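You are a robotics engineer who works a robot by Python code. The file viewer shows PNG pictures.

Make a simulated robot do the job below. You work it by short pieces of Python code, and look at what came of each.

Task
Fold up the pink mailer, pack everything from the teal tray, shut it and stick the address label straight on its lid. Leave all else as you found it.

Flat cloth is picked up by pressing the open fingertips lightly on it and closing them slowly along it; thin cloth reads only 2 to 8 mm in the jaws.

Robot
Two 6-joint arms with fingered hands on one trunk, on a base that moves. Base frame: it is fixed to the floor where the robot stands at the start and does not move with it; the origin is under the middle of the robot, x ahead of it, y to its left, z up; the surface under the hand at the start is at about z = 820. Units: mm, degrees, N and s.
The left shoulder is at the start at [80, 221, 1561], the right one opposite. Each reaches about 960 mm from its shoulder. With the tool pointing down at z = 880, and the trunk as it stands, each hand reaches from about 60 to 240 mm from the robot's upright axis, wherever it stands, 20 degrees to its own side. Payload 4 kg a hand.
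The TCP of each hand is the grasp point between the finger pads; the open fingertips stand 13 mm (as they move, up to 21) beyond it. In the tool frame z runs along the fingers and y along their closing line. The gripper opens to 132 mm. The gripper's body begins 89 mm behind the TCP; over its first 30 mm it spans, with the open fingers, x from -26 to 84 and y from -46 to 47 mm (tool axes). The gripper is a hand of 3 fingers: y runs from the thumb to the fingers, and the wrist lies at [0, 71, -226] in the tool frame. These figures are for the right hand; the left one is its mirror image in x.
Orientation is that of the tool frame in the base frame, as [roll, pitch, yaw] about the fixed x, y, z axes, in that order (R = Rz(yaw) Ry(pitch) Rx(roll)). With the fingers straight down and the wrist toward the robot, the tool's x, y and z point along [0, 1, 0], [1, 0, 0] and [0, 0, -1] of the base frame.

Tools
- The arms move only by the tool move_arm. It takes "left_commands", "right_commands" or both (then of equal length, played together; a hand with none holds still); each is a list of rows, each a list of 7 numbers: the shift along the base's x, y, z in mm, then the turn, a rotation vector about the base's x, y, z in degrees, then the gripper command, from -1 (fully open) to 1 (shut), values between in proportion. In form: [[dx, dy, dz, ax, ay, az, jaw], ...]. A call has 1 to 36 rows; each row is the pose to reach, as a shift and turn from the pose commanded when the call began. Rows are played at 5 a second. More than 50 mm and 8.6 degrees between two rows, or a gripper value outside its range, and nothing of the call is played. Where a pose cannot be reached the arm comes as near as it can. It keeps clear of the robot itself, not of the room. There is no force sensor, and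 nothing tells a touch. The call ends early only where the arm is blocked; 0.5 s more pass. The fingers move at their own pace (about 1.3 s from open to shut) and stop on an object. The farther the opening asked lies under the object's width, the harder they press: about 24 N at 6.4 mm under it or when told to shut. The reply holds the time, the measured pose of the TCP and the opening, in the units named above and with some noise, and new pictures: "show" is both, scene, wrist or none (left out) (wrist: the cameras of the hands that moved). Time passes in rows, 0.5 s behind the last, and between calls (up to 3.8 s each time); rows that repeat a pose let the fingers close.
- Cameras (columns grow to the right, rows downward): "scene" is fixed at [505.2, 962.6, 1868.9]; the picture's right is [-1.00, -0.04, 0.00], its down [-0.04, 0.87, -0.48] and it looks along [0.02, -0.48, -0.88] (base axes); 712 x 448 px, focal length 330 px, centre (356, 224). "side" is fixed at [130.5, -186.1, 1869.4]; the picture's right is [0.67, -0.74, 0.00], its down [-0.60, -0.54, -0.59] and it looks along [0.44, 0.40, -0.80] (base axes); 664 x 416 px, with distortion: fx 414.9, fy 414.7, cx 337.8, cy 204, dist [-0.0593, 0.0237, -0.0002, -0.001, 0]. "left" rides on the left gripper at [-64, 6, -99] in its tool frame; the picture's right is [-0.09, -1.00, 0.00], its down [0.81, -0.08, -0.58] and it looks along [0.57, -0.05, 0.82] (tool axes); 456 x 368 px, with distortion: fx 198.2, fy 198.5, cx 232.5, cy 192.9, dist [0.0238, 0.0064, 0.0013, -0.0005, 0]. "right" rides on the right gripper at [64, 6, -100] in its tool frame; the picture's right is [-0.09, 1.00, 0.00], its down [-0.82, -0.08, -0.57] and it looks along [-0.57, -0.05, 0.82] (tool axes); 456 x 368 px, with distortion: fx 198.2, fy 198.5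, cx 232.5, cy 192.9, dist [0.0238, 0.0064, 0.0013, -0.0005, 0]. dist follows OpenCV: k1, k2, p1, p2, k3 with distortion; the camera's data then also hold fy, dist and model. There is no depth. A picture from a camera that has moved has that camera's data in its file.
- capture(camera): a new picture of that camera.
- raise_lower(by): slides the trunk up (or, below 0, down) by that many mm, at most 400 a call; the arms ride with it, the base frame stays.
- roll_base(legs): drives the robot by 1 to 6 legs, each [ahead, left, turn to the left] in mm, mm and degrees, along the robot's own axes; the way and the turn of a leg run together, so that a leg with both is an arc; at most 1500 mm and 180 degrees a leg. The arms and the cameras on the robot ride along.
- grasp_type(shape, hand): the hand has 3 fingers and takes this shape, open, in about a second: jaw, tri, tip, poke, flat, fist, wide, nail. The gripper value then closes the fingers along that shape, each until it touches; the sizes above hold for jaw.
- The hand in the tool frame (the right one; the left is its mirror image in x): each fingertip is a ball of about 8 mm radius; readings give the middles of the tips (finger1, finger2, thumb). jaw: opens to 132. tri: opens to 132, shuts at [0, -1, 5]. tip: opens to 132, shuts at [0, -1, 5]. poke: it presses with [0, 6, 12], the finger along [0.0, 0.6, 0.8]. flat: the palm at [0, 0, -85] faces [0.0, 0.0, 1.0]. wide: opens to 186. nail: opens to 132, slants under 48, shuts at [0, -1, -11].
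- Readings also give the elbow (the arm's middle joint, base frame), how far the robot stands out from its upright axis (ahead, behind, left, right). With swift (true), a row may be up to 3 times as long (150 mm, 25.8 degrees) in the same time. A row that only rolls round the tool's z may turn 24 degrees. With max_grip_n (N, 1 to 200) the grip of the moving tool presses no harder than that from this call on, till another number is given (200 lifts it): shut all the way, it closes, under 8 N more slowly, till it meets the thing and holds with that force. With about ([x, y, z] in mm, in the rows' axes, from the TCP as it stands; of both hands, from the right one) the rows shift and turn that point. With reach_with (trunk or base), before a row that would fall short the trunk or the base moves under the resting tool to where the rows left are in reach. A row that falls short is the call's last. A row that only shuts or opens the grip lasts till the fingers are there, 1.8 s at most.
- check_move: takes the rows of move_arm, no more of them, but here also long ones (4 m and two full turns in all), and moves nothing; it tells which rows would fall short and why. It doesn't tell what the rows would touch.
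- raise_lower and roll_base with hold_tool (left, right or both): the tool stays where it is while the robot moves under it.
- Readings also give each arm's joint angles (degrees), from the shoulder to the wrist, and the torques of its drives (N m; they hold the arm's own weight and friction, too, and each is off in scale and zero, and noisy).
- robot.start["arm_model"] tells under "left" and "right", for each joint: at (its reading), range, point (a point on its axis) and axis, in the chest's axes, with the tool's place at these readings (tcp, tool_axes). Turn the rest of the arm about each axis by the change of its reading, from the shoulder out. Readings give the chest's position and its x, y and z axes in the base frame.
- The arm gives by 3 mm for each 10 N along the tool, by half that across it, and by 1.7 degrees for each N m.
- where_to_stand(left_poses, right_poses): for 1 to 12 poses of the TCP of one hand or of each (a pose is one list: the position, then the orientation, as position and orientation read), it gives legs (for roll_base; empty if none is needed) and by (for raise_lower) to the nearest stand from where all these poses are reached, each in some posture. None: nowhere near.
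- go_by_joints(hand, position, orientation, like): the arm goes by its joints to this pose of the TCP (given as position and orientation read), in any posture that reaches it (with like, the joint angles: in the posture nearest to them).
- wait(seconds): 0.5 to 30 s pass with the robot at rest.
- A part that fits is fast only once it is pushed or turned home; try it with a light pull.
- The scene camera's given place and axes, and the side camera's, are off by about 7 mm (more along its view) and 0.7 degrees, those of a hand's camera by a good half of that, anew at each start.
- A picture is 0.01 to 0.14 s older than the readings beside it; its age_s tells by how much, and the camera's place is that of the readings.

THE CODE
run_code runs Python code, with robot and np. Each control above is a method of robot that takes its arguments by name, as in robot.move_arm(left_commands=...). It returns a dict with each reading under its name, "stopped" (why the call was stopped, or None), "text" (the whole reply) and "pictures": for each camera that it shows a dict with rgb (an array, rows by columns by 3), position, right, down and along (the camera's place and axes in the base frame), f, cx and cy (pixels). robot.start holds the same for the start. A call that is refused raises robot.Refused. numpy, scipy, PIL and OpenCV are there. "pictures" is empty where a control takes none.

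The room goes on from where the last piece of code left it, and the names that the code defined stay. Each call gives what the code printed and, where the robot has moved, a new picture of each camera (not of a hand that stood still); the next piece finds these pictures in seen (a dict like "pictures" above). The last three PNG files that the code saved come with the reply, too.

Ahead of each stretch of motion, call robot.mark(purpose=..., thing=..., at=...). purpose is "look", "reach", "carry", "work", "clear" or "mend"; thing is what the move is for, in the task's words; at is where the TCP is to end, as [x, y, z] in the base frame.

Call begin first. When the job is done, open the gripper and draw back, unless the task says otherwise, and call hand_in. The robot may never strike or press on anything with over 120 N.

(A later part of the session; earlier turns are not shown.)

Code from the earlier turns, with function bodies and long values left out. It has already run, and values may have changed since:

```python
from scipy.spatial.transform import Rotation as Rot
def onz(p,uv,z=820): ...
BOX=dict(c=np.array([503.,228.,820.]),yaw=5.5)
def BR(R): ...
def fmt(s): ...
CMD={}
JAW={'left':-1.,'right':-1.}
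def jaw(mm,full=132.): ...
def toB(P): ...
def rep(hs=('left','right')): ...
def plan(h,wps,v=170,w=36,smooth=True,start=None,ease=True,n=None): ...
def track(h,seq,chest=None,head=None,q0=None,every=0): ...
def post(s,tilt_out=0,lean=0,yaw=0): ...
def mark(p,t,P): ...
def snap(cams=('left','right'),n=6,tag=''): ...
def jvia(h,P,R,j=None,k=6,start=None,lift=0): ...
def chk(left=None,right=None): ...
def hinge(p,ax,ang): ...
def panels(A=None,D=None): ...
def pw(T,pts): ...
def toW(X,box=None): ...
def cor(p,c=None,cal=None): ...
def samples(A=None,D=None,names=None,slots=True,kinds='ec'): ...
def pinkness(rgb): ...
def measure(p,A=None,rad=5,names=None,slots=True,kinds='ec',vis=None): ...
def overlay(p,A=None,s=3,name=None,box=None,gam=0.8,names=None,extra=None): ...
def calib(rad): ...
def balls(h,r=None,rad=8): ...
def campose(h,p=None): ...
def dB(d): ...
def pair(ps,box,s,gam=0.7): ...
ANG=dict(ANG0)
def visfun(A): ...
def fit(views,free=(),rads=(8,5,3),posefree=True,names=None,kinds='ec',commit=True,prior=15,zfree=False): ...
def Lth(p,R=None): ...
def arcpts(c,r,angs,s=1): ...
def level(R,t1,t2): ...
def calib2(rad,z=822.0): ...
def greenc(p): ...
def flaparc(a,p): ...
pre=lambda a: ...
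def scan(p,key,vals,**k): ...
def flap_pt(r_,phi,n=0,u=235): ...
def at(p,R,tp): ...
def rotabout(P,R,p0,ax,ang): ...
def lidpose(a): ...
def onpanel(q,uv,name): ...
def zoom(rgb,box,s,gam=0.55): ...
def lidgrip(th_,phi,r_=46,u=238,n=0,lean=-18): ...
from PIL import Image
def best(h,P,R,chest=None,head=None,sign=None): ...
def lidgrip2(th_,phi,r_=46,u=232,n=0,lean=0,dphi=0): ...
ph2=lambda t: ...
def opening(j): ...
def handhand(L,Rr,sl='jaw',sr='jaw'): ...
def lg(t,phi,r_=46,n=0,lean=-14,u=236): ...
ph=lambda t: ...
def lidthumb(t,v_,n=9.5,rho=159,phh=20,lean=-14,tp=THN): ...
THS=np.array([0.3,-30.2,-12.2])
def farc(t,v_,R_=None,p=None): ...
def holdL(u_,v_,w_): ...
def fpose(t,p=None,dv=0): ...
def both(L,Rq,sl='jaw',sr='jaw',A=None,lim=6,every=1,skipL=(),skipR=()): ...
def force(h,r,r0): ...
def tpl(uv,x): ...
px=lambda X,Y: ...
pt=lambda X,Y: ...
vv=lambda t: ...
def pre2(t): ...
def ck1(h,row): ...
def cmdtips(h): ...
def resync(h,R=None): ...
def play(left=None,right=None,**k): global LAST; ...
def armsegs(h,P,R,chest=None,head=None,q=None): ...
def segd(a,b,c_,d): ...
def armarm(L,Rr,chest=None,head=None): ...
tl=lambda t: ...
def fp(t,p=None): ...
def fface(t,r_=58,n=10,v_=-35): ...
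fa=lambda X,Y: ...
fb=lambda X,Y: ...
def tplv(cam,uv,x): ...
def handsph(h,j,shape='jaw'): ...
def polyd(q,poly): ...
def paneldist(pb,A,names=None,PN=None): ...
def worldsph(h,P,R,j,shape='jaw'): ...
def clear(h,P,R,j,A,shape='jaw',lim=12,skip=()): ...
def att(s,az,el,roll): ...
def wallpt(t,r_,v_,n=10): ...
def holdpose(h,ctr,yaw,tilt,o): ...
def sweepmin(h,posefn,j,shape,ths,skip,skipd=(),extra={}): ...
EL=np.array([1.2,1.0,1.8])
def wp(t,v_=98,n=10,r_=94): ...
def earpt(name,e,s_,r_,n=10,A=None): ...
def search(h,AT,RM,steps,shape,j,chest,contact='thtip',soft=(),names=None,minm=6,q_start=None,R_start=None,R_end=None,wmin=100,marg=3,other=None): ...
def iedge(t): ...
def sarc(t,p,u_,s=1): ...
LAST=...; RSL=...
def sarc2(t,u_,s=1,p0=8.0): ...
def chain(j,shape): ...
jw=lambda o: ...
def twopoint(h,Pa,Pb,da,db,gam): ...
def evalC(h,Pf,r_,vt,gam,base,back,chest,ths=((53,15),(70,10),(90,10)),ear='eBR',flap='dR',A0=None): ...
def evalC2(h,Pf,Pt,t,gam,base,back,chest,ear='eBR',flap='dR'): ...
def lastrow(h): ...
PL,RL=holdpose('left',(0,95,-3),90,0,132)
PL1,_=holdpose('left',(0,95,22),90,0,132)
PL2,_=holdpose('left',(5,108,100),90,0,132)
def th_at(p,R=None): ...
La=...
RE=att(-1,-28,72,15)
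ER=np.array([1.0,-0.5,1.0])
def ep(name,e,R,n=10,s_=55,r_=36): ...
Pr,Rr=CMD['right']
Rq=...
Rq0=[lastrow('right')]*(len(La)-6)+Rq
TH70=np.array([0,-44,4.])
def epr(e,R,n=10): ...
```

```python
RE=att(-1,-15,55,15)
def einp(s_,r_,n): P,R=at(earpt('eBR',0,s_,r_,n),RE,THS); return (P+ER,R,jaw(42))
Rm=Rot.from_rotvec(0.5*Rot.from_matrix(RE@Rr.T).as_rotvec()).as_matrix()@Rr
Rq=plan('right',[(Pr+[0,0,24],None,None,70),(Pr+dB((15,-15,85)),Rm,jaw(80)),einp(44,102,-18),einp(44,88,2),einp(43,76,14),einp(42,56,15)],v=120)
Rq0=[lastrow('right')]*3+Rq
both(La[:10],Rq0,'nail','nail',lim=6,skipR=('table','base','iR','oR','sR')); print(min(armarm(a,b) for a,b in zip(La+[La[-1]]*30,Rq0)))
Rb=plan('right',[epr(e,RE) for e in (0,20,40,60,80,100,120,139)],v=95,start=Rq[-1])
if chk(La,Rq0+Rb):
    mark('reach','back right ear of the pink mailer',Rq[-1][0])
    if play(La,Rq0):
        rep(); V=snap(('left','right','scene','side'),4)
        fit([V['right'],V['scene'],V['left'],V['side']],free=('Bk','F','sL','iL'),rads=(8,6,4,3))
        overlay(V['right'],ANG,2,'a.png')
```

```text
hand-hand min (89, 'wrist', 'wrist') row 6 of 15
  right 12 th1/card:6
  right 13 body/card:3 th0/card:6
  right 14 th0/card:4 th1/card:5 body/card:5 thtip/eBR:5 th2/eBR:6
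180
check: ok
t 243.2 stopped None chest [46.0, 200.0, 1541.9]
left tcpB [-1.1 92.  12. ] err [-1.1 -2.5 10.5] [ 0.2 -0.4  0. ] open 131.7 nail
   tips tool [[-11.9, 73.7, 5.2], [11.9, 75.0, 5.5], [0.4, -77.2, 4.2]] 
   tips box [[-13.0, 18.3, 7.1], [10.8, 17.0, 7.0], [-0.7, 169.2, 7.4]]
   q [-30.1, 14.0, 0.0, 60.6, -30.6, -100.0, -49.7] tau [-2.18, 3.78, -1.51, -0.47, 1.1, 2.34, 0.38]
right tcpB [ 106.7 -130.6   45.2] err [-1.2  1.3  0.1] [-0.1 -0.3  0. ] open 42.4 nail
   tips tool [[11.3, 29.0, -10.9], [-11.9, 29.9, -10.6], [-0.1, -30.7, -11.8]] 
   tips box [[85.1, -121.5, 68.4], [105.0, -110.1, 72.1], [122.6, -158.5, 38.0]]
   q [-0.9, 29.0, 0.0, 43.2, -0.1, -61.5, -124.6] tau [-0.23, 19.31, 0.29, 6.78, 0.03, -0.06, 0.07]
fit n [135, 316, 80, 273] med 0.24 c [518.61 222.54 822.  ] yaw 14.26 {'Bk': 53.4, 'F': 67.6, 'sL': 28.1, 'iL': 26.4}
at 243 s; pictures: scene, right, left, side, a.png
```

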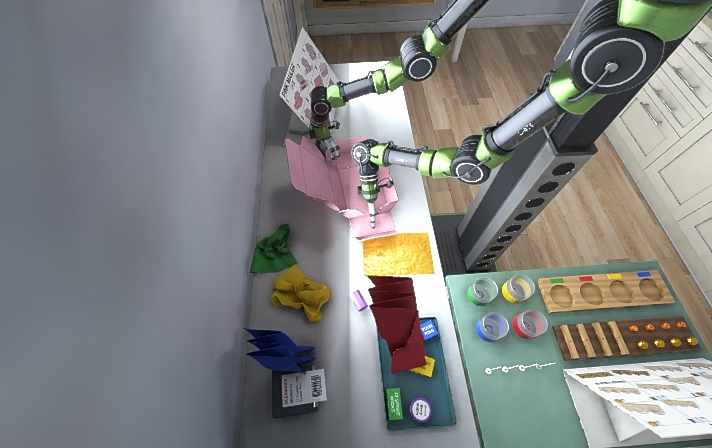

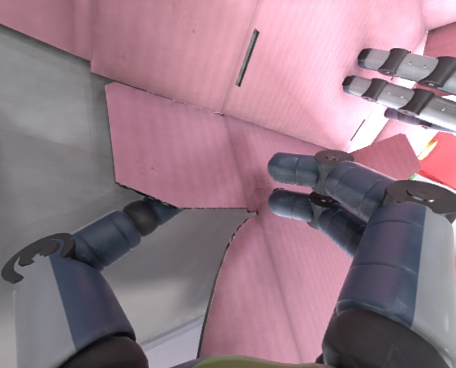

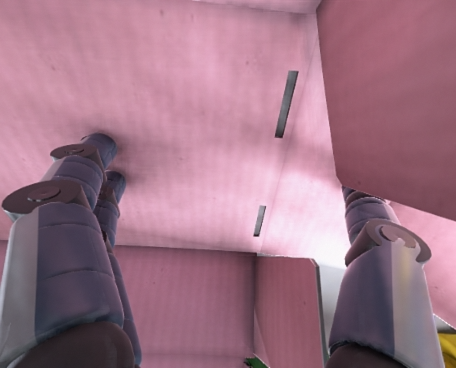

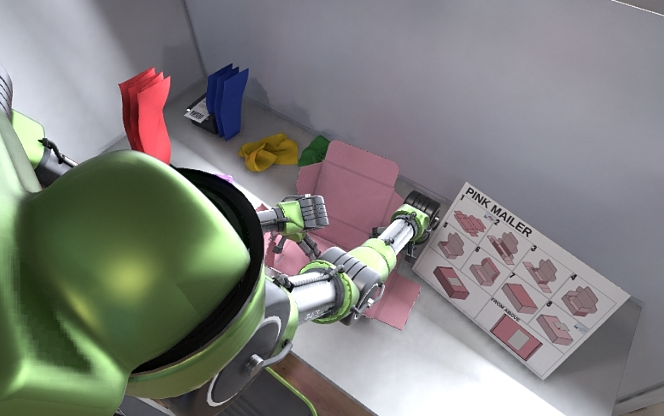

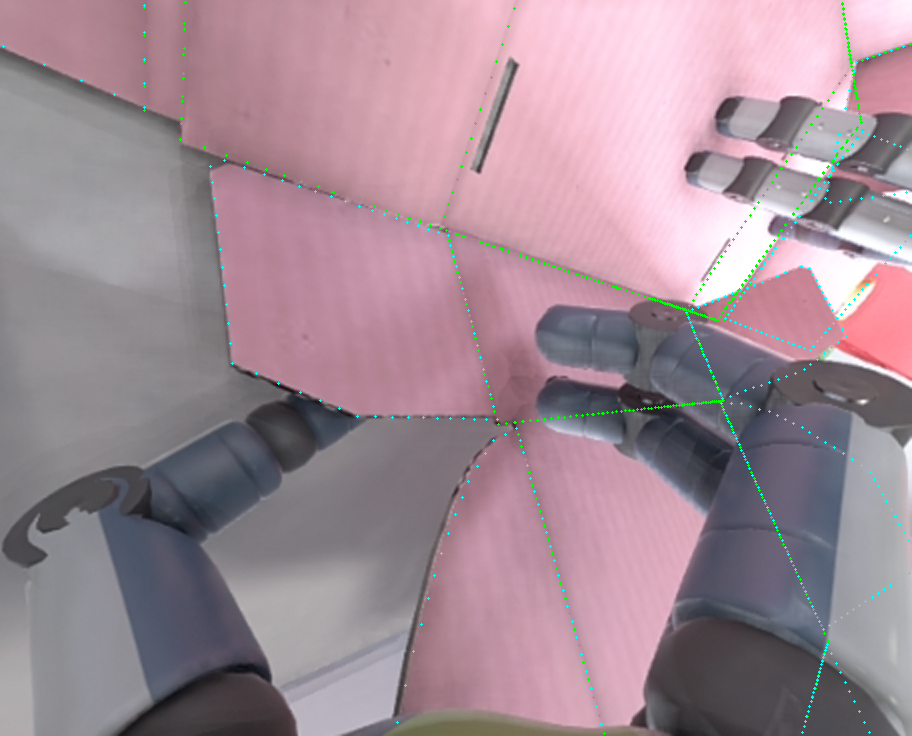

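```python
RE3=att(-1,20,55,-10)
def epf(e,R=RE3,n=10):
    P,Rw=at(earpt('eFR',e,56,32,n),R,THS); return (P+ER,Rw,jaw(42))
Rb=plan('right',[epr(e,RE) for e in (0,20,40,60,80,100,120,140)],v=95)
A2={**ANG,'eBR':72}
Rc=plan('right',[epr(120,RE),epr(96,RE),epr(70,att(-1,-8,55,12),17),(*at((-15,-205,50),att(-1,6,55,2),THS),None),(*at((-95,-212,34),RE3,THS),None),epf(0,RE3,20)],v=150,w=40,start=Rb[-1])
Rd=plan('right',[epf(e) for e in (0,20,40,60,80,100,120,141)],v=95,start=Rc[-1])
both(None,Rc[4:],'nail','nail',A=A2,lim=7,skipL=('table','base','oL'))
for e in (0,45,90,120,141): print(e,clear('right',*epf(e),{**A2,'eFR':e},'nail',7),handhand(lastrow('left'),epf(e),'jaw','nail'),armarm(CMD['left'],epf(e)))
track('right',Rb+Rc+Rd); ok=chk(None,Rb+Rc+Rd)
```

```text
hand-hand min (133, 'wrist', 'f21') row 0 of 7
  right 5 f1tip/eFR:4 thtip/eFR:5
  right 6 f1tip/eFR:1 f12/eFR:4 f1tip/F:4 f12/F:6
0 thtip/eFR:-2 th2/eFR:-0 (147, 'wrist', 'f11') 263
45 thtip/eFR:-0 th2/eFR:4 (120, 'wrist', 'f11') 246
90 thtip/eFR:1 th2/eFR:5 (82, 'wrist', 'f11') 205
120 thtip/eFR:2 th2/eFR:4 (62, 'wrist', 'f11') 179
141 thtip/eFR:2 th2/eFR:3 (56, 'wrist', 'f11') 166
right 29 rows, margin 21.6 max step 7.9 end [-10.   0.  85.  -2. -93. -60.]
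check: ok
at 243 s; pictures: scene, side
```

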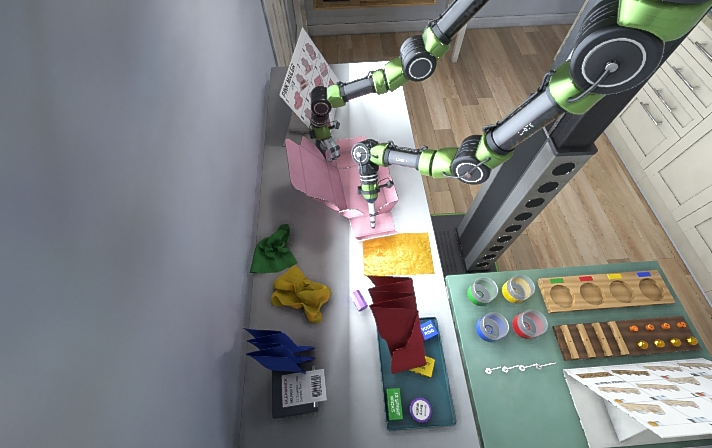

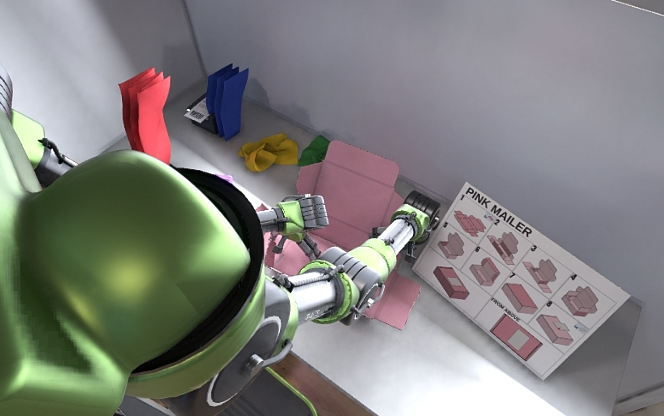

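```python
RSR=post(-1,22,0,90)
Rc=plan('right',[epr(120,RE),epr(96,RE),epr(70,att(-1,-8,55,12),17),(*at((-15,-205,50),att(-1,6,55,2),THS),None),(*at((-94,-214,36),RE3,THS),None),epf(0,RE3,16)],v=150,w=40,start=Rb[-1])
Rd=plan('right',[epf(e) for e in (0,20,40,60,80,100,120,141)],v=95,start=Rc[-1])
Re=plan('right',[epf(120),epf(96),epf(70,RE3,17),(*at((-20,-200,55),att(-1,8,62,-4),THS),None),(*at((0,-280,36),RSR,THS),None),(*at((0,-284,18),RSR,THS),None,60)],v=150,w=40,start=Rd[-1])
both(None,Re[4:],'nail','nail',A={**A2,'eFR':72},lim=7,skipL=('table','base','oL'))
if chk(None,Rb+Rc+Rd+Re):
    for pur,th_,S_ in (('work','back right ear',Rb),('reach','front right ear',Rc),('work','front right ear',Rd),('reach','right inner wall',Re)):
        mark(pur,th_+' of the pink mailer',S_[-1][0])
        if not play(None,S_): break
    rep(); HOV=LAST; V=snap(('left','right','scene','side'),6); ANG.update(eBR=72,eFR=72)
    fit([V['right'],V['scene'],V['left'],V['side']],free=('Bk','F','eBR','eFR'),rads=(8,6,4,3))
    overlay(V['right'],ANG,2,'a.png')
```

```text
hand-hand min (122, 'wrist', 'f11') row 0 of 7
  right 0 f1tip/eFR:5
check: ok
t 254.2 stopped None chest [45.0, 199.2, 1542.0]
left tcpB [-0.5 90.9 11.2] err [ 0.3 -3.8  9.7] [ 0.1 -0.3  0. ] open 131.9 nail
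   tips tool [[-12.5, 73.6, 5.0], [11.9, 74.2, 5.3], [0.0, -75.7, 4.4]] 
   tips box [[-12.9, 17.2, 6.6], [11.5, 16.6, 6.5], [-0.5, 166.5, 6.3]]
   q [-30.0, 14.0, 0.0, 60.5, -30.6, -100.0, -49.8] tau [-2.09, 3.33, -1.63, -1.12, 1.38, 2.28, 0.3]
right tcpB [   0.9 -250.2   18.1] err [0.6 1.3 0.1] [-0.   0.2 -0.2] open 41.5 nail
   tips tool [[11.3, 29.0, -10.9], [-11.9, 29.9, -10.6], [0.2, -29.5, -12.2]] 
   tips box [[-10.3, -227.3, 39.1], [12.9, -226.4, 39.1], [0.6, -282.1, 18.4]]
   q [9.1, 11.7, 0.0, 66.4, -17.9, -73.5, -103.2] tau [-0.67, 13.32, 0.3, 6.89, -0.41, 0.0, 0.07]
fit n [74, 311, 76, 344] med 0.26 c [517.65 221.73 822.  ] yaw 14.23 {'Bk': 50.7, 'F': 65.2, 'eBR': 79.2, 'eFR': 71.3}
at 254 s; pictures: scene, right, side, a.png
```

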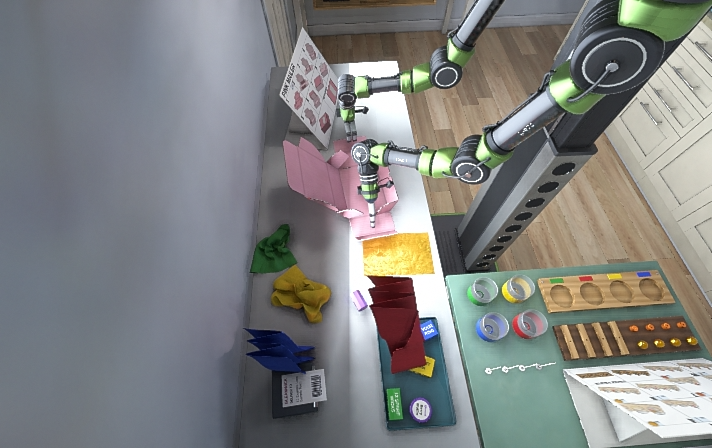

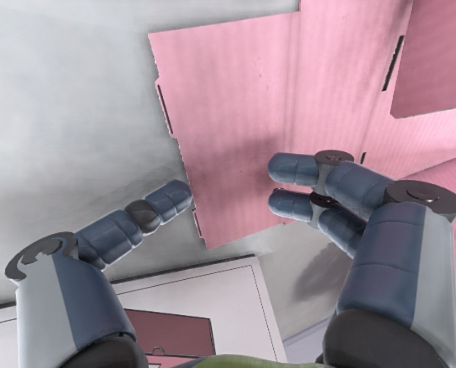

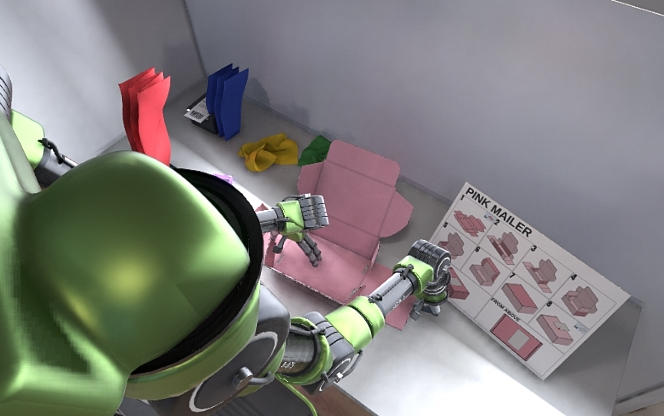

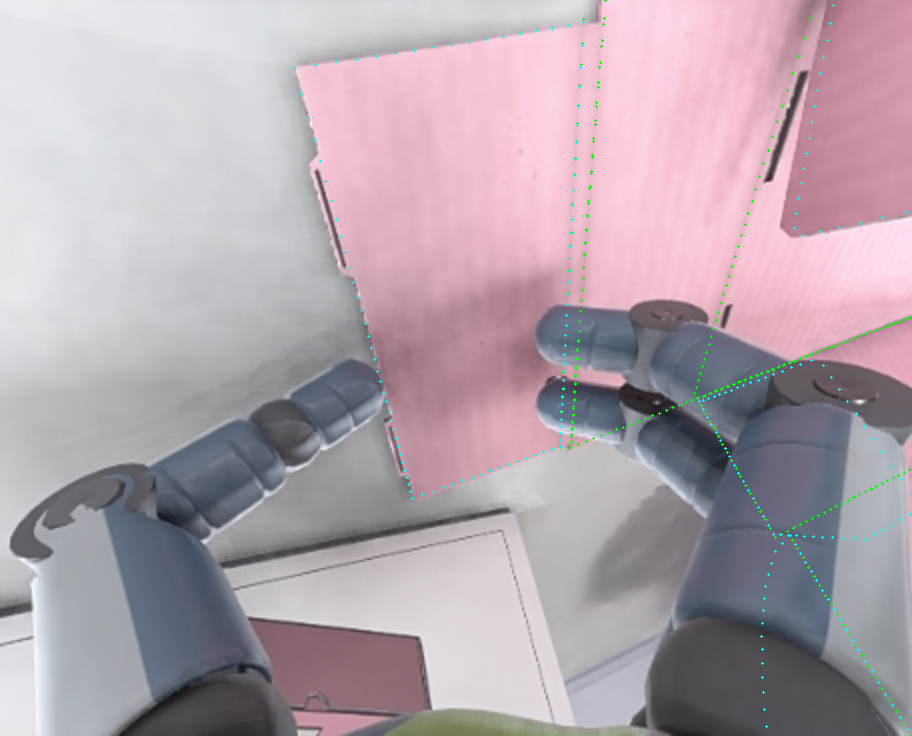

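```python
pc=cor(V['right']); print([toB(x).round(1) for x in onz(pc,[(177,150),(187,190),(149,33)],823.5)])
P0,R0=CMD['left']; La=plan('left',[(P0+[0,0,-3.5],R0,-1)],n=2)
Rq=plan('right',[(*at((0,-283,7.3),RSR,THS),None)],n=3)
Rq+=plan('right',[(*at((0,-268.3,7.3),RSR,THS),None)],start=Rq[-1],n=4,ease=False)
if chk(La,Rq):
    mark('work','right inner wall of the pink mailer',Rq[-1][0]); play(La,Rq); rep()
    print('scoop',force('right',LAST,HOV))
    V=snap(('left','right','scene','side'),4)
    fit([V['right'],V['scene'],V['left'],V['side']],free=(),rads=(6,4,3),commit=False)
```

```text
[array([ -18.1, -273.2,    1.5]), array([   9.6, -274. ,    1.5]), array([ -69.8, -271.1,    1.5])]
check: ok
t 256.2 stopped None chest [42.5, 198.4, 1542.2]
left tcpB [ 0.7 91.3 11.1] err [ 0.4 -3.9 13.1] [-0.  -0.3  0. ] open 131.9 nail
   tips tool [[-12.5, 73.6, 5.0], [11.9, 74.2, 5.3], [0.0, -75.7, 4.4]] 
   tips box [[-11.7, 17.6, 6.7], [12.7, 17.1, 6.5], [0.6, 167.0, 6.0]]
   q [-29.8, 14.1, 0.0, 60.3, -30.6, -99.8, -49.9] tau [-3.27, 1.55, -1.39, -2.82, 2.37, 2.98, 0.32]
right tcpB [   0.7 -238.5    9.6] err [ 0.4 -2.8  2.3] [-0.6 -0.2 -0.2] open 45.6 nail
   tips tool [[11.3, 29.0, -10.9], [-11.9, 29.9, -10.6], [0.3, -34.8, -12.1]] 
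   tips box [[-10.6, -215.4, 30.3], [12.6, -214.6, 30.4], [0.2, -275.3, 8.2]]
   q [7.5, 11.2, 0.0, 65.8, -18.8, -72.6, -100.8] tau [-5.24, 8.56, 0.45, 3.5, 2.17, -0.55, 0.02]
scoop [ 0.  11.6 -6.2]
fit n [69, 313, 74, 335] med 0.29 c [518.   222.11 822.  ] yaw 14.22 {}
at 256 s; pictures: scene, right, side
```

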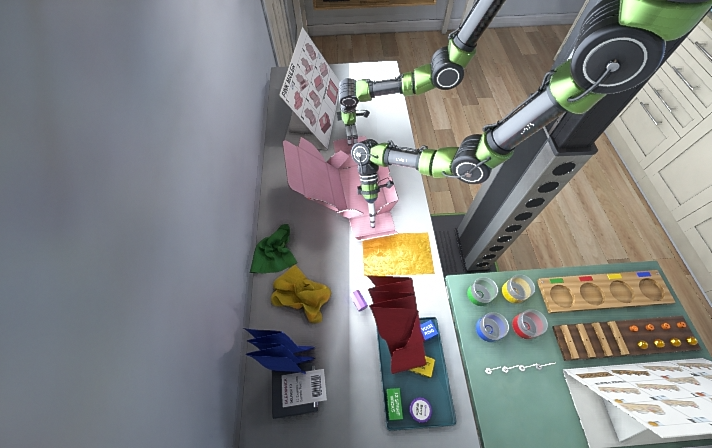

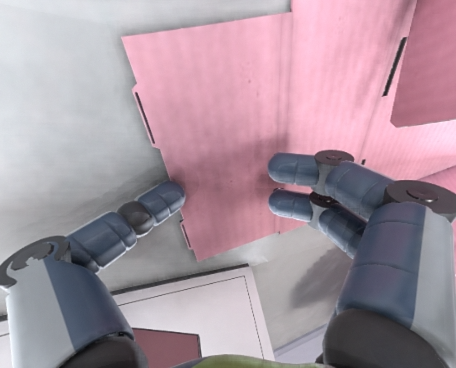

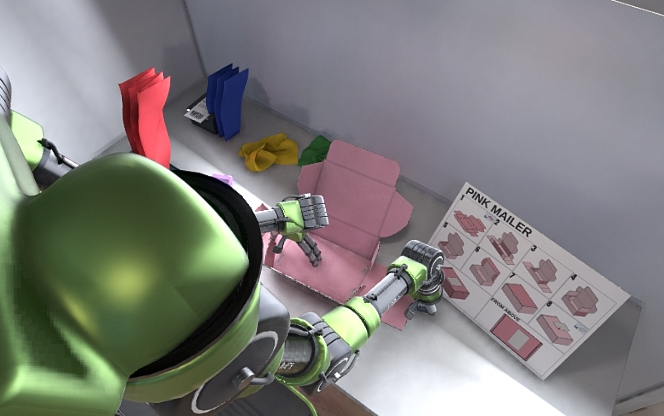

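```python
import inspect
print('CMD right', toB(CMD['right'][0]+CMD['right'][1]@THS), EL if 'EL' in globals() else None, ER if 'ER' in globals() else None)
print(force('right',LAST,HOV))
```

```text
CMD right [  -0.  -268.3    7.3] [1.2 1.  1.8] [ 1.  -0.5  1. ]
[ 0.  11.6 -6.2]
at 256 s; pictures: none, as the robot has not moved
```

```python
Rq=[(*at(sarc2(t,0,s=-1,p0=7.4),RSR,THS),jaw(42)) for t in (1,3.5,7,12,18,26,35,45,56,67,78,85)]
track('right',Rq); print([armarm(lastrow('left'),r) for r in Rq[::3]],armarm(lastrow('left'),Rq[-1])); print(handhand(lastrow('left'),Rq[-1],'nail','nail'))
if chk(right=Rq):
    mark('work','pink mailer: right inner wall',Rq[-1][0])
    play(right=Rq); rep(); print(force('right',LAST,HOV))
    V=snap(('right','left','side','scene'),4)
    A={**ANG,'sR':42,'iR':43}
    overlay(V['right'],A,2,'a.png'); overlay(V['left'],A,2,'b.png'); overlay(V['scene'],A,4,'c.png',box=(270,250,470,420))
```

```text
right 12 rows, margin 27.6 max step 2.4 end [ -1.   7.  82. -18. -87. -98.]
[275, 275, 271, 254] 240
(125, 'wrist', 'f21')
check: ok
t 259.2 stopped None chest [44.1, 199.9, 1542.7]
left tcpB [ 0.8 92.  11. ] err [ 0.4 -3.2 13. ] [ 0.2 -0.6  0. ] open 131.9 nail
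   tips tool [[-12.5, 73.6, 5.0], [11.9, 74.2, 5.3], [0.0, -75.7, 4.4]] 
   tips box [[-11.6, 18.4, 6.3], [12.8, 17.8, 6.2], [0.7, 167.7, 6.2]]
   q [-30.0, 14.3, 0.0, 60.0, -30.7, -99.9, -49.7] tau [-2.63, 0.53, -1.43, -2.31, 2.31, 2.96, 0.26]
right tcpB [  -0.4 -176.9   82.2] err [-0.7  0.3  1.5] [-0.4 -0.2 -0.2] open 42.0 nail
   tips tool [[11.3, 29.0, -10.9], [-11.9, 29.9, -10.6], [0.5, -31.5, -11.1]] 
   tips box [[-11.7, -153.9, 103.0], [11.5, -153.0, 103.1], [-1.1, -210.2, 80.9]]
   q [-0.5, 6.5, 0.0, 84.1, -18.2, -88.1, -97.8] tau [-0.96, 10.25, -0.28, 5.32, 0.32, -0.42, 0.0]
[-2.   2.4 -3.4]
at 259 s; pictures: scene, right, side, a.png, b.png, c.png
```

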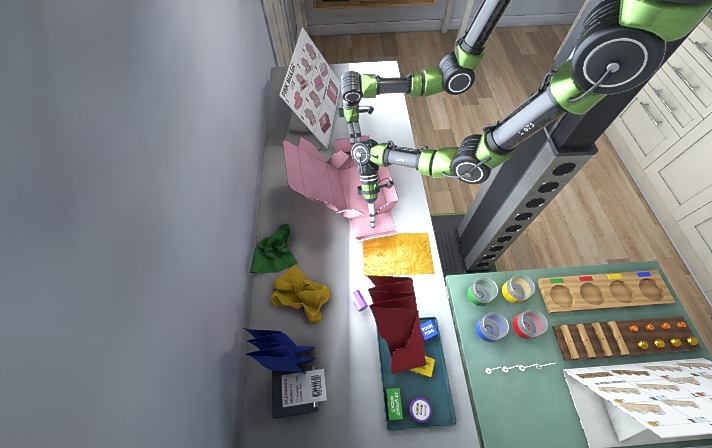

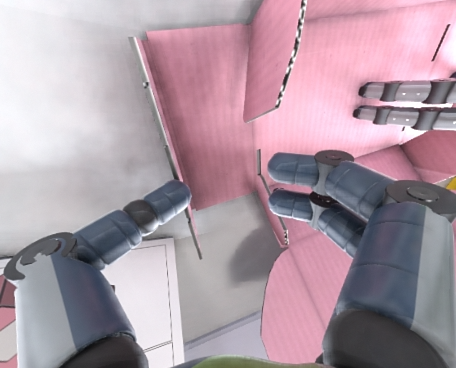

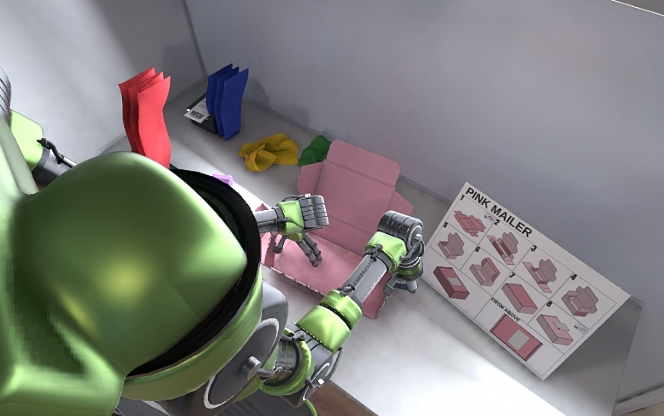

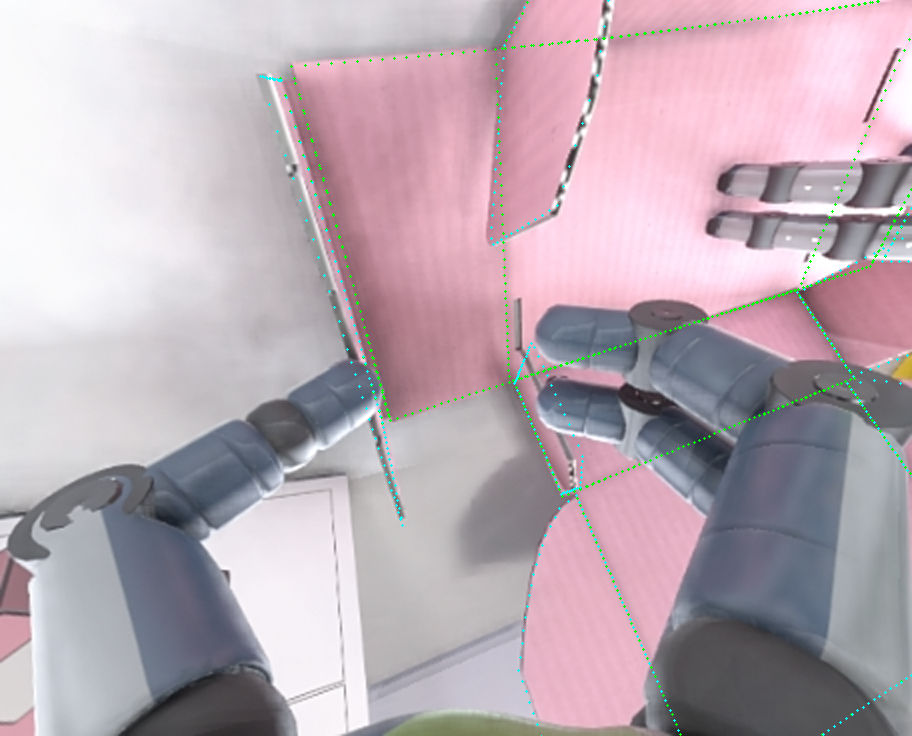

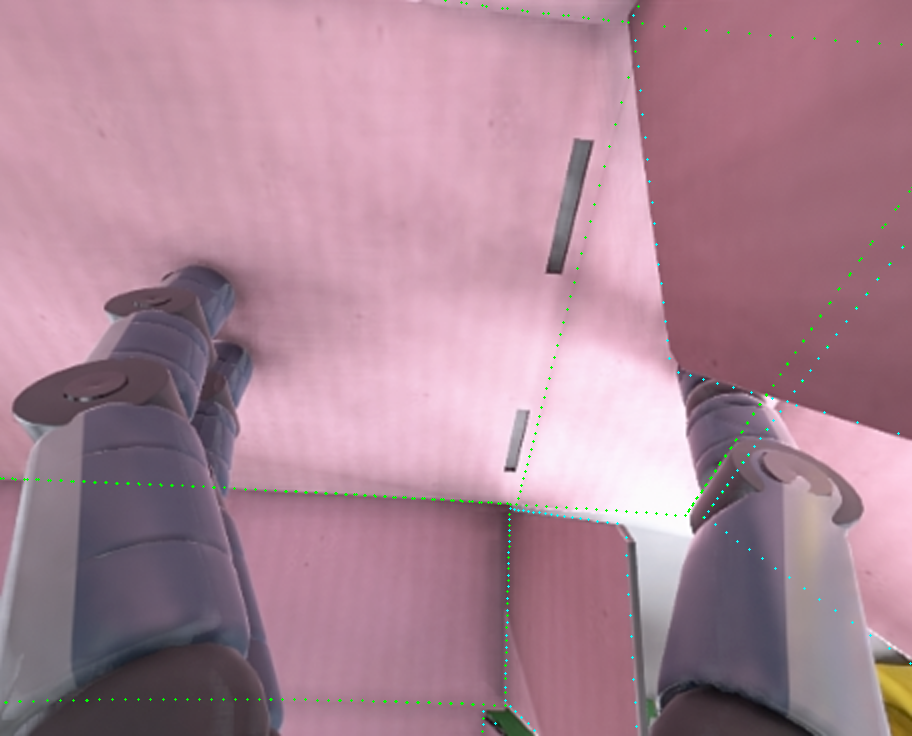

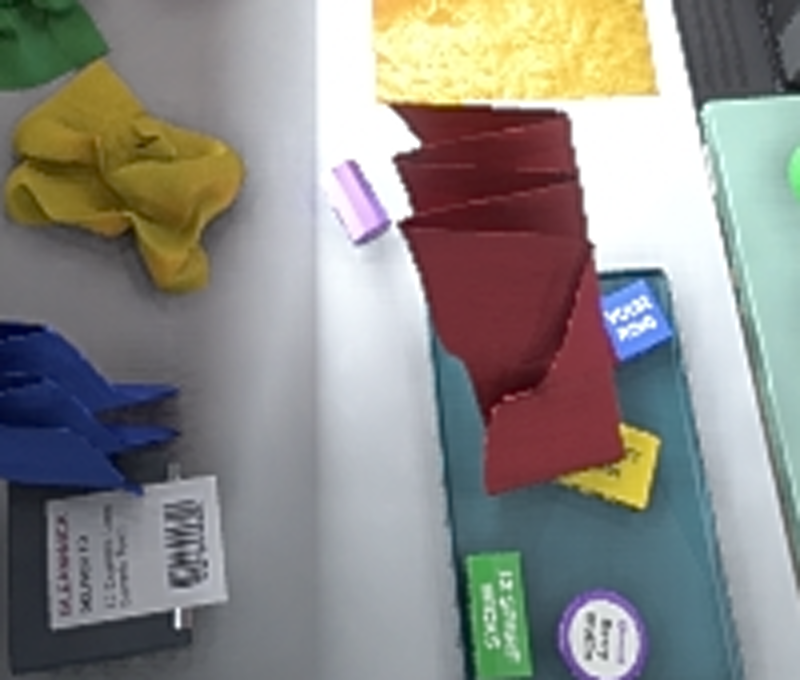

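```python
def thtip(h,j,shape):
    return [s[1] for s in handsph(h,j,shape) if s[0]=='thtip'][0]
for o in (42,48,60,80,100,132): print(o,thtip('right',jaw(o),'nail'))
RW=post(-1,70,0,90)
def rowT(h,v_,w_,tilt,o,u_=0,shape='nail',lean=0):
    s=1 if h=='left' else -1
    return (*at([u_,s*v_,w_],post(s,tilt,lean,90),thtip(h,jaw(o),shape)),jaw(o))
W1=[rowT('right',226,84,26,46),rowT('right',250,74,34,64),rowT('right',268,56,43,88),rowT('right',272,34,55,116),rowT('right',258,16,66,132),rowT('right',232,11,70,132)]
Rq=plan('right',W1,v=110,w=32)
A={**ANG,'sR':21,'iR':21}
for i,r in enumerate(Rq): print(i,np.round(toB(r[0]+r[1]@thtip('right',r[2],'nail'))),round(opening(r[2])),clear('right',*r,A,'nail',10),armarm(lastrow('left'),r),handhand(lastrow('left'),r,'nail','nail'))
q=track('right',Rq,every=3)
W2=[rowT('right',v_,w_,70,132) for v_,w_ in ((200,11),(175,13),(160,22),(148,35),(136,44),(130,46))]
for r in W2: print(armarm(lastrow('left'),r),handhand(lastrow('left'),r,'nail','nail'),clear('right',*r,{**ANG,'oR':90,'sR':21,'iR':21},'nail',10,skip=('oR','iR','sR')))
track('right',W2,q0=q,every=2)
```

```text
42 [  0.  -30.  -12.5]
48 [  0.   -33.14 -12.5 ]
60 [  0.   -39.19   4.  ]
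80 [  0.   -48.94   4.  ]
100 [  0. -59.   4.]
132 [  0. -75.   4.]
0 [   0. -220.   83.] 44  257 (134, 'wrist', 'f21')
1 [  -0. -234.   73.] 54  287 (163, 'wrist', 'f21')
2 [  -0. -253.   72.] 67  311 (176, 'wrist', 'f22')
3 [  -0. -265.   61.] 82 thtip/iR:6 331 (182, 'wrist', 'f2tip')
4 [  -0. -271.   50.] 96 thtip/iR:7 344 (181, 'wrist', 'f2tip')
5 [   0. -272.   39.] 109  355 (180, 'wrist', 'f2tip')
6 [   0. -270.   29.] 120  364 (180, 'wrist', 'f2tip')
7 [  -0. -262.   20.] 129  368 (179, 'wrist', 'f2tip')
8 [  -0. -247.   13.] 132 thtip/table:5 th2/table:8 364 (172, 'wrist', 'f2tip')
9 [   0. -232.   11.] 132 thtip/table:3 th2/table:5 thtip/iR:6 th2/iR:7 th1/iR:9 355 (163, 'wrist', 'f2tip')
right 0 [   2.    8.   83.  -15.  -87. -100.] m 28
right 3 [  15.   13.   75.    1.  -88. -114.] m 27
right 6 [  22.   21.   56.   15.  -86. -123.] m 29
right 9 [  23.   27.   39.   25.  -83. -129.] m 26
right 10 rows, margin 25.8 max step 8.5 end [  23.   27.   39.   25.  -83. -129.]
324 (133, 'wrist', 'f2tip') thtip/table:3 th2/table:5
300 (110, 'wrist', 'f2tip') thtip/table:5 th2/table:7
283 (92, 'wrist', 'f2tip') 
268 (76, 'wrist', 'f2tip') thtip/eFR:9
253 (62, 'wrist', 'f2tip') 
247 (55, 'wrist', 'f2tip') 
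right 0 [  20.   22.   46.   26.  -84. -125.] m 31
right 2 [  16.   17.   55.   27.  -86. -119.] m 29
right 4 [  13.   14.   64.   28.  -90. -114.] m 25
right 5 [  12.   13.   65.   28.  -90. -114.] m 25
right 6 rows, margin 25.0 max step 6.9 end [  12.   13.   65.   28.  -90. -114.]
at 259 s; pictures: none, as the robot has not moved
```

```python
W1=[rowT('right',226,85,26,46),rowT('right',251,77,34,64),rowT('right',270,58,43,88),rowT('right',274,35,55,116),rowT('right',259,17,66,132),rowT('right',232,12,70,132),(*rowT('right',200,12,70,132),70)]
Rq=plan('right',W1,v=110,w=32)
if chk(right=Rq):
    mark('work','pink mailer: right side wall',Rq[-1][0])
    play(right=Rq); rep(('right',))
    V=snap(('right','left'),4)
    A={**ANG,'oR':13,'sR':25,'iR':25}
    overlay(V['right'],A,2,'a.png')
```

```text
check: ok
STOPPED stopped in row 12 (right hand): the arm was blocked; the commanded pose is now the measured one []
t 262.2 stopped stopped in row 12 (right hand): the arm was blocked; the commanded pose is now the measured one chest [49.1, 199.7, 1541.4]
right tcpB [  10.6 -208.2   87.8] err [ 4.8 -3.4 -2.9] [0. 0. 0.] open 131.9 nail
   tips tool [[12.0, 73.5, 5.7], [-11.7, 73.6, 5.6], [-0.1, -62.1, 9.1]] 
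   tips box [[0.0, -163.8, 146.9], [23.7, -164.3, 146.8], [9.6, -233.8, 30.5]]
   q [19.7, 18.0, 0.0, 60.8, 15.4, -87.5, -118.9] tau [-6.59, 9.65, 0.58, 5.36, 2.74, -1.32, 0.2]
at 263 s; pictures: scene, right, left, side, a.png
```

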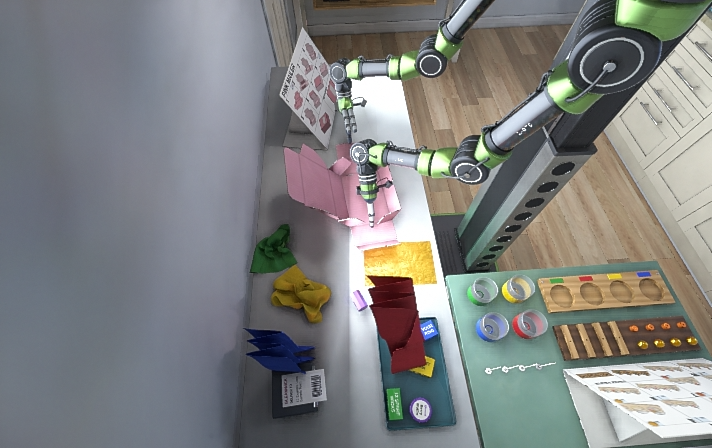

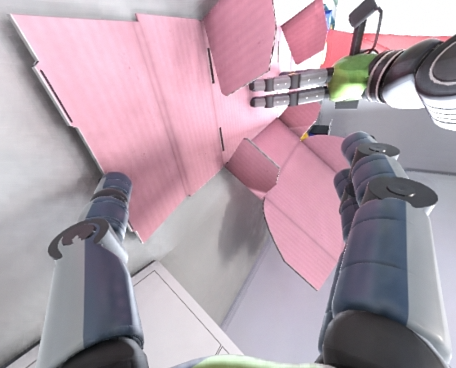

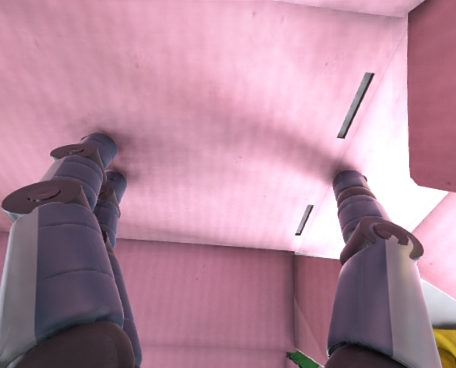

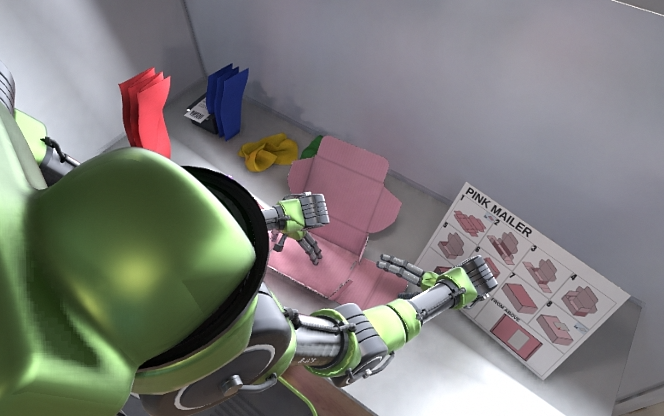

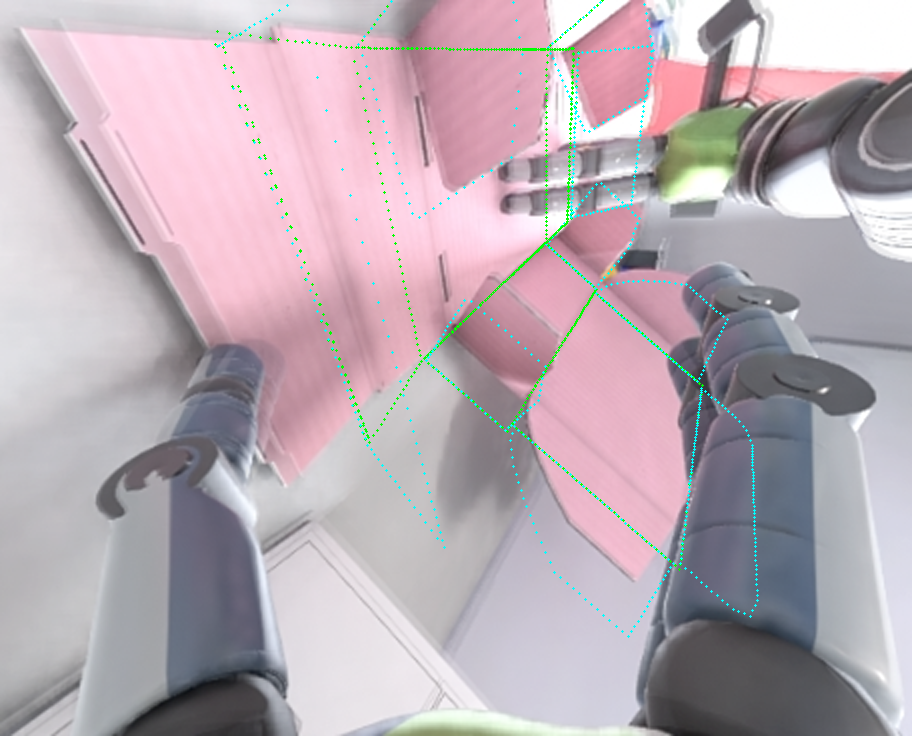

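```python
print(LAST['text'][:1500])
r=robot.wait(seconds=0.5); LAST=r; rep()
V=snap(('right','left','side','scene'),4)
Image.fromarray(zoom(V['right']['rgb'],(0,0,456,368),2,0.9)).save('a.png')
Image.fromarray(zoom(V['scene']['rgb'],(270,110,450,300),5,0.8)).save('b.png')
Image.fromarray(zoom(V['side']['rgb'],(240,120,480,330),4,0.7)).save('c.png')
```

```text
t: 262.2
left_position: [496.7, 316.6, 835.8]
left_orientation: [179.5, -0.3, 14.7]
left_opening: 131.8
left_shape: nail
left_fingertips: [[-12.3, 68.3, 8.0], [12.0, 72.5, 6.0], [0.4, -70.5, 5.8]]
left_joint angles: [-29.3, 13.5, 0.0, 62.2, -30.6, -100.7, -50.6]
left_joint torques: [-3.77, 10.91, -1.66, 4.44, 1.35, 2.04, 0.21]
left_elbow: [218.9, 381.9, 1183.0]
right_position: [579.1, 22.5, 909.8]
right_orientation: [122.4, -0.6, -166.8]
right_opening: 131.9
right_shape: nail
right_fingertips: [[12.0, 73.5, 5.7], [-11.7, 73.6, 5.6], [-0.1, -62.1, 9.1]]
right_joint angles: [19.7, 18.0, 0.0, 60.8, 15.4, -87.5, -118.9]
right_joint torques: [-6.59, 9.65, 0.58, 5.36, 2.74, -1.32, 0.2]
right_elbow: [297.1, -47.6, 1193.3]
right joints allow a turn about the tool's z of: [50.0, -50.0]
trunk travel left (down, up): [-795.0, 45.0]
robot x, y, heading: [44.5, 203.4, 5.8]
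stands out: [586.0, 290.0, 318.0, 443.0]
chest position: [49.1, 199.7, 1541.4]
chest axes: [[0.9949, 0.1007, -0.0017], [-0.1006, 0.9949, 0.0005], [0.0018, -0.0003, 1.0]]
stopped in row 12 (right hand): the arm was blocked; the commanded pose is now the measured one
t 263.8 stopped None chest [48.9, 199.9, 1541.9]
left tcpB [ 4.6 92.7 14. ] err [ 4.2 -2.5 16. ] [-0.  -0.3  0.3] open 131.1 nail
   tips tool [[-12.4, 74.5, 4.9], [11.6, 73.5, 5.6], [-0.1, -73.1, 5.2]] 
   tips box [[-7.3, 18.1, 9.7], [16.7, 19.2, 9.1], [4.0, 165.7, 8.2]]
   q [-29.7, 13.9, 0.0, 61.2, -30.6, -100.3, -50.0] tau [-0.65, 8.76, -1.26, 4.39, -0.09, 0.16, -0.16]
right tcpB [   7.3 -204.8   87.7] err [ 1.5  0.  -3. ] [ 3.6  1.  -0.1] open 131.8 nail
   tips tool [[12.0, 73.5, 5.7], [-11.7, 73.6, 5.6], [-0.1, -75.7, 3.8]] 
   tips box [[-3.0, -164.3, 149.6], [20.7, -164.8, 149.4], [5.8, -237.8, 19.5]]
   q [20.4, 18.9, 0.0, 57.4, 18.4, -87.3, -120.3] tau [-0.23, 15.51, 0.4, 6.39, 0.25, -0.25, 0.05]
at 264 s; pictures: scene, side, a.png, b.png, c.png
```

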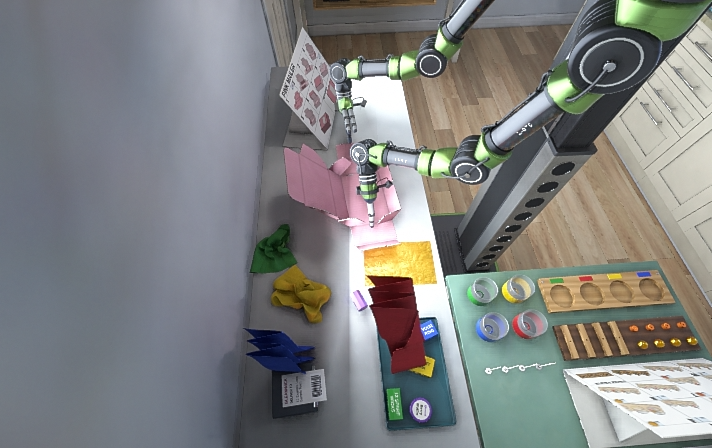

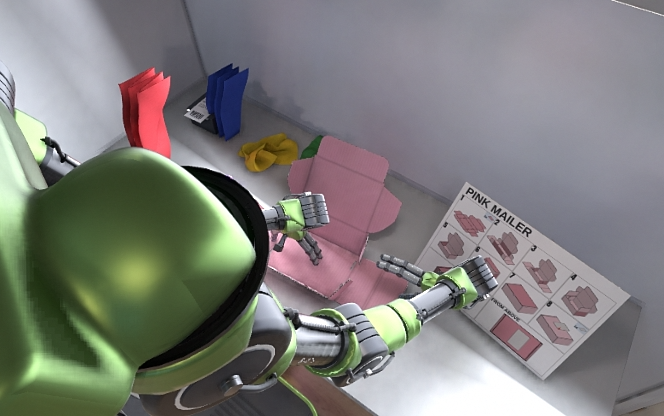

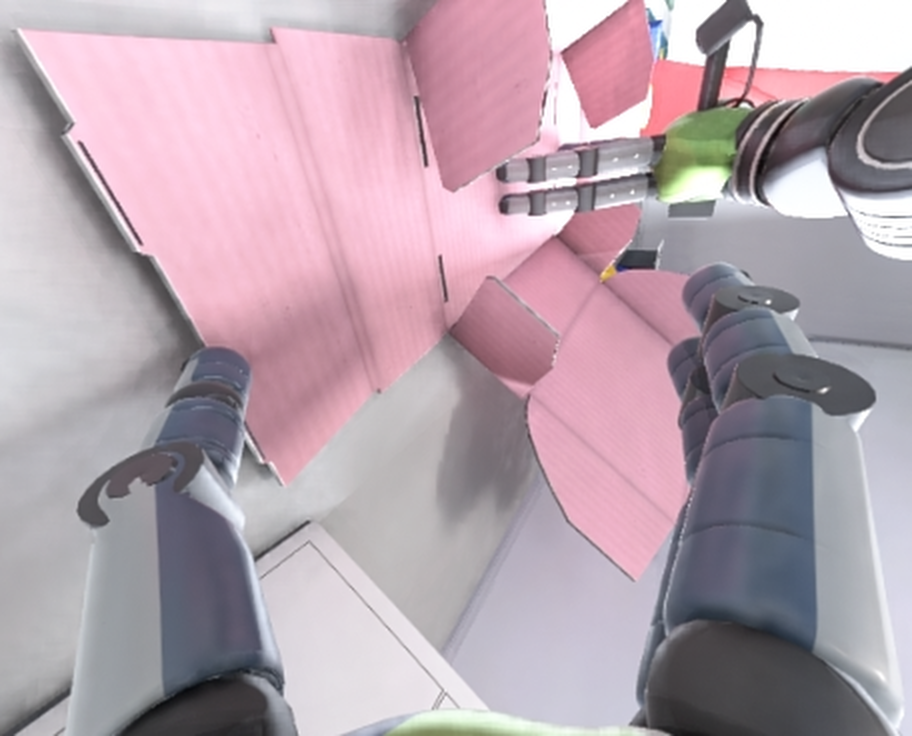

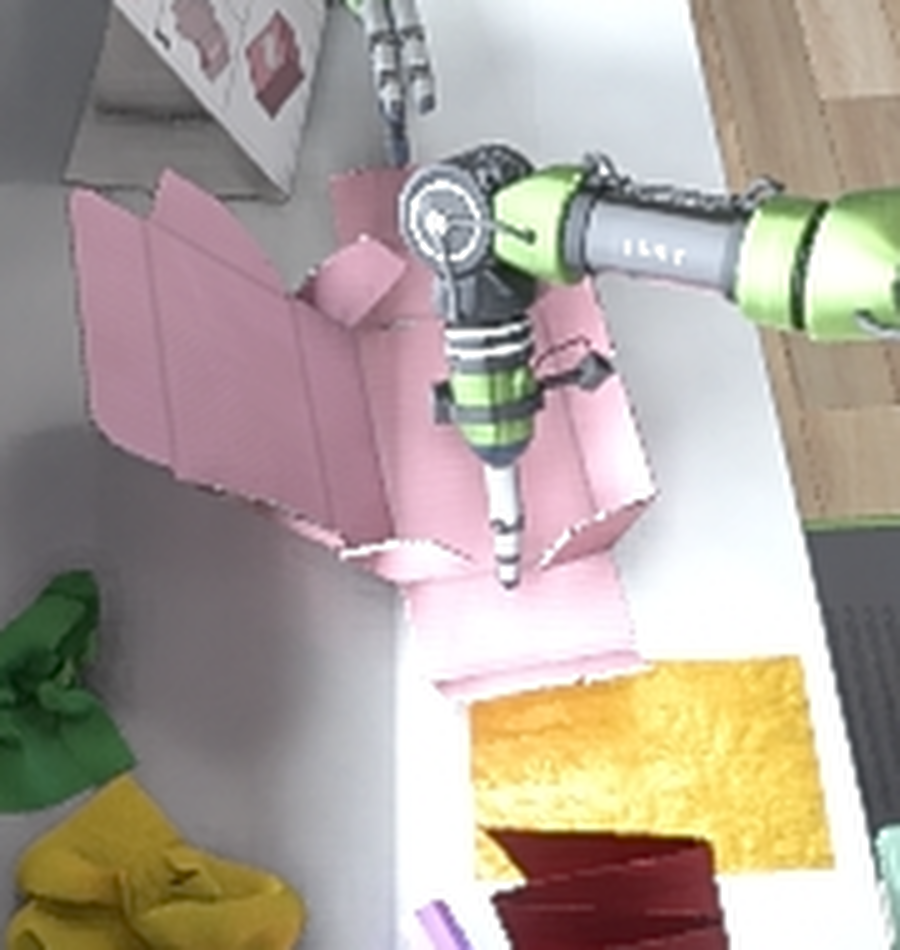

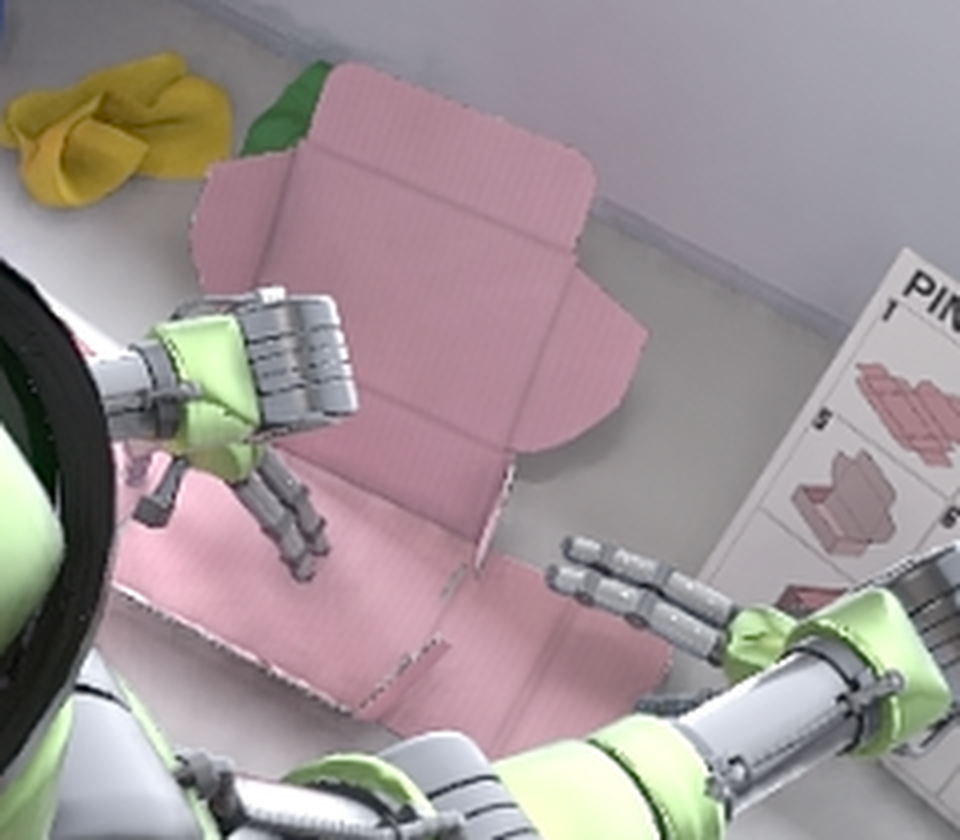

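```python
OLDBOX=dict(BOX)
p=cor(V['right'])
# hand-picked base points in right camera (2x picture): outer-panel front corner at apex, back corner at apex, base back corner
for nm,uv in (('apexF',(273,28)),('apexB',(381,391)),('baseB',(450,332)),('baseF',(406,40))):
    X=onz(p,[(uv[0]/2-0.25,uv[1]/2-0.25)],823.5)[0]; print(nm,np.round(toB(X),1))
```

```text
apexF [ -81.1 -157.7    1.5]
apexB [  72.2 -160.5    1.5]
baseB [ 75.9 -82.4   1.5]
baseF [-79.6 -79.3   1.5]
at 264 s; pictures: none, as the robot has not moved
```

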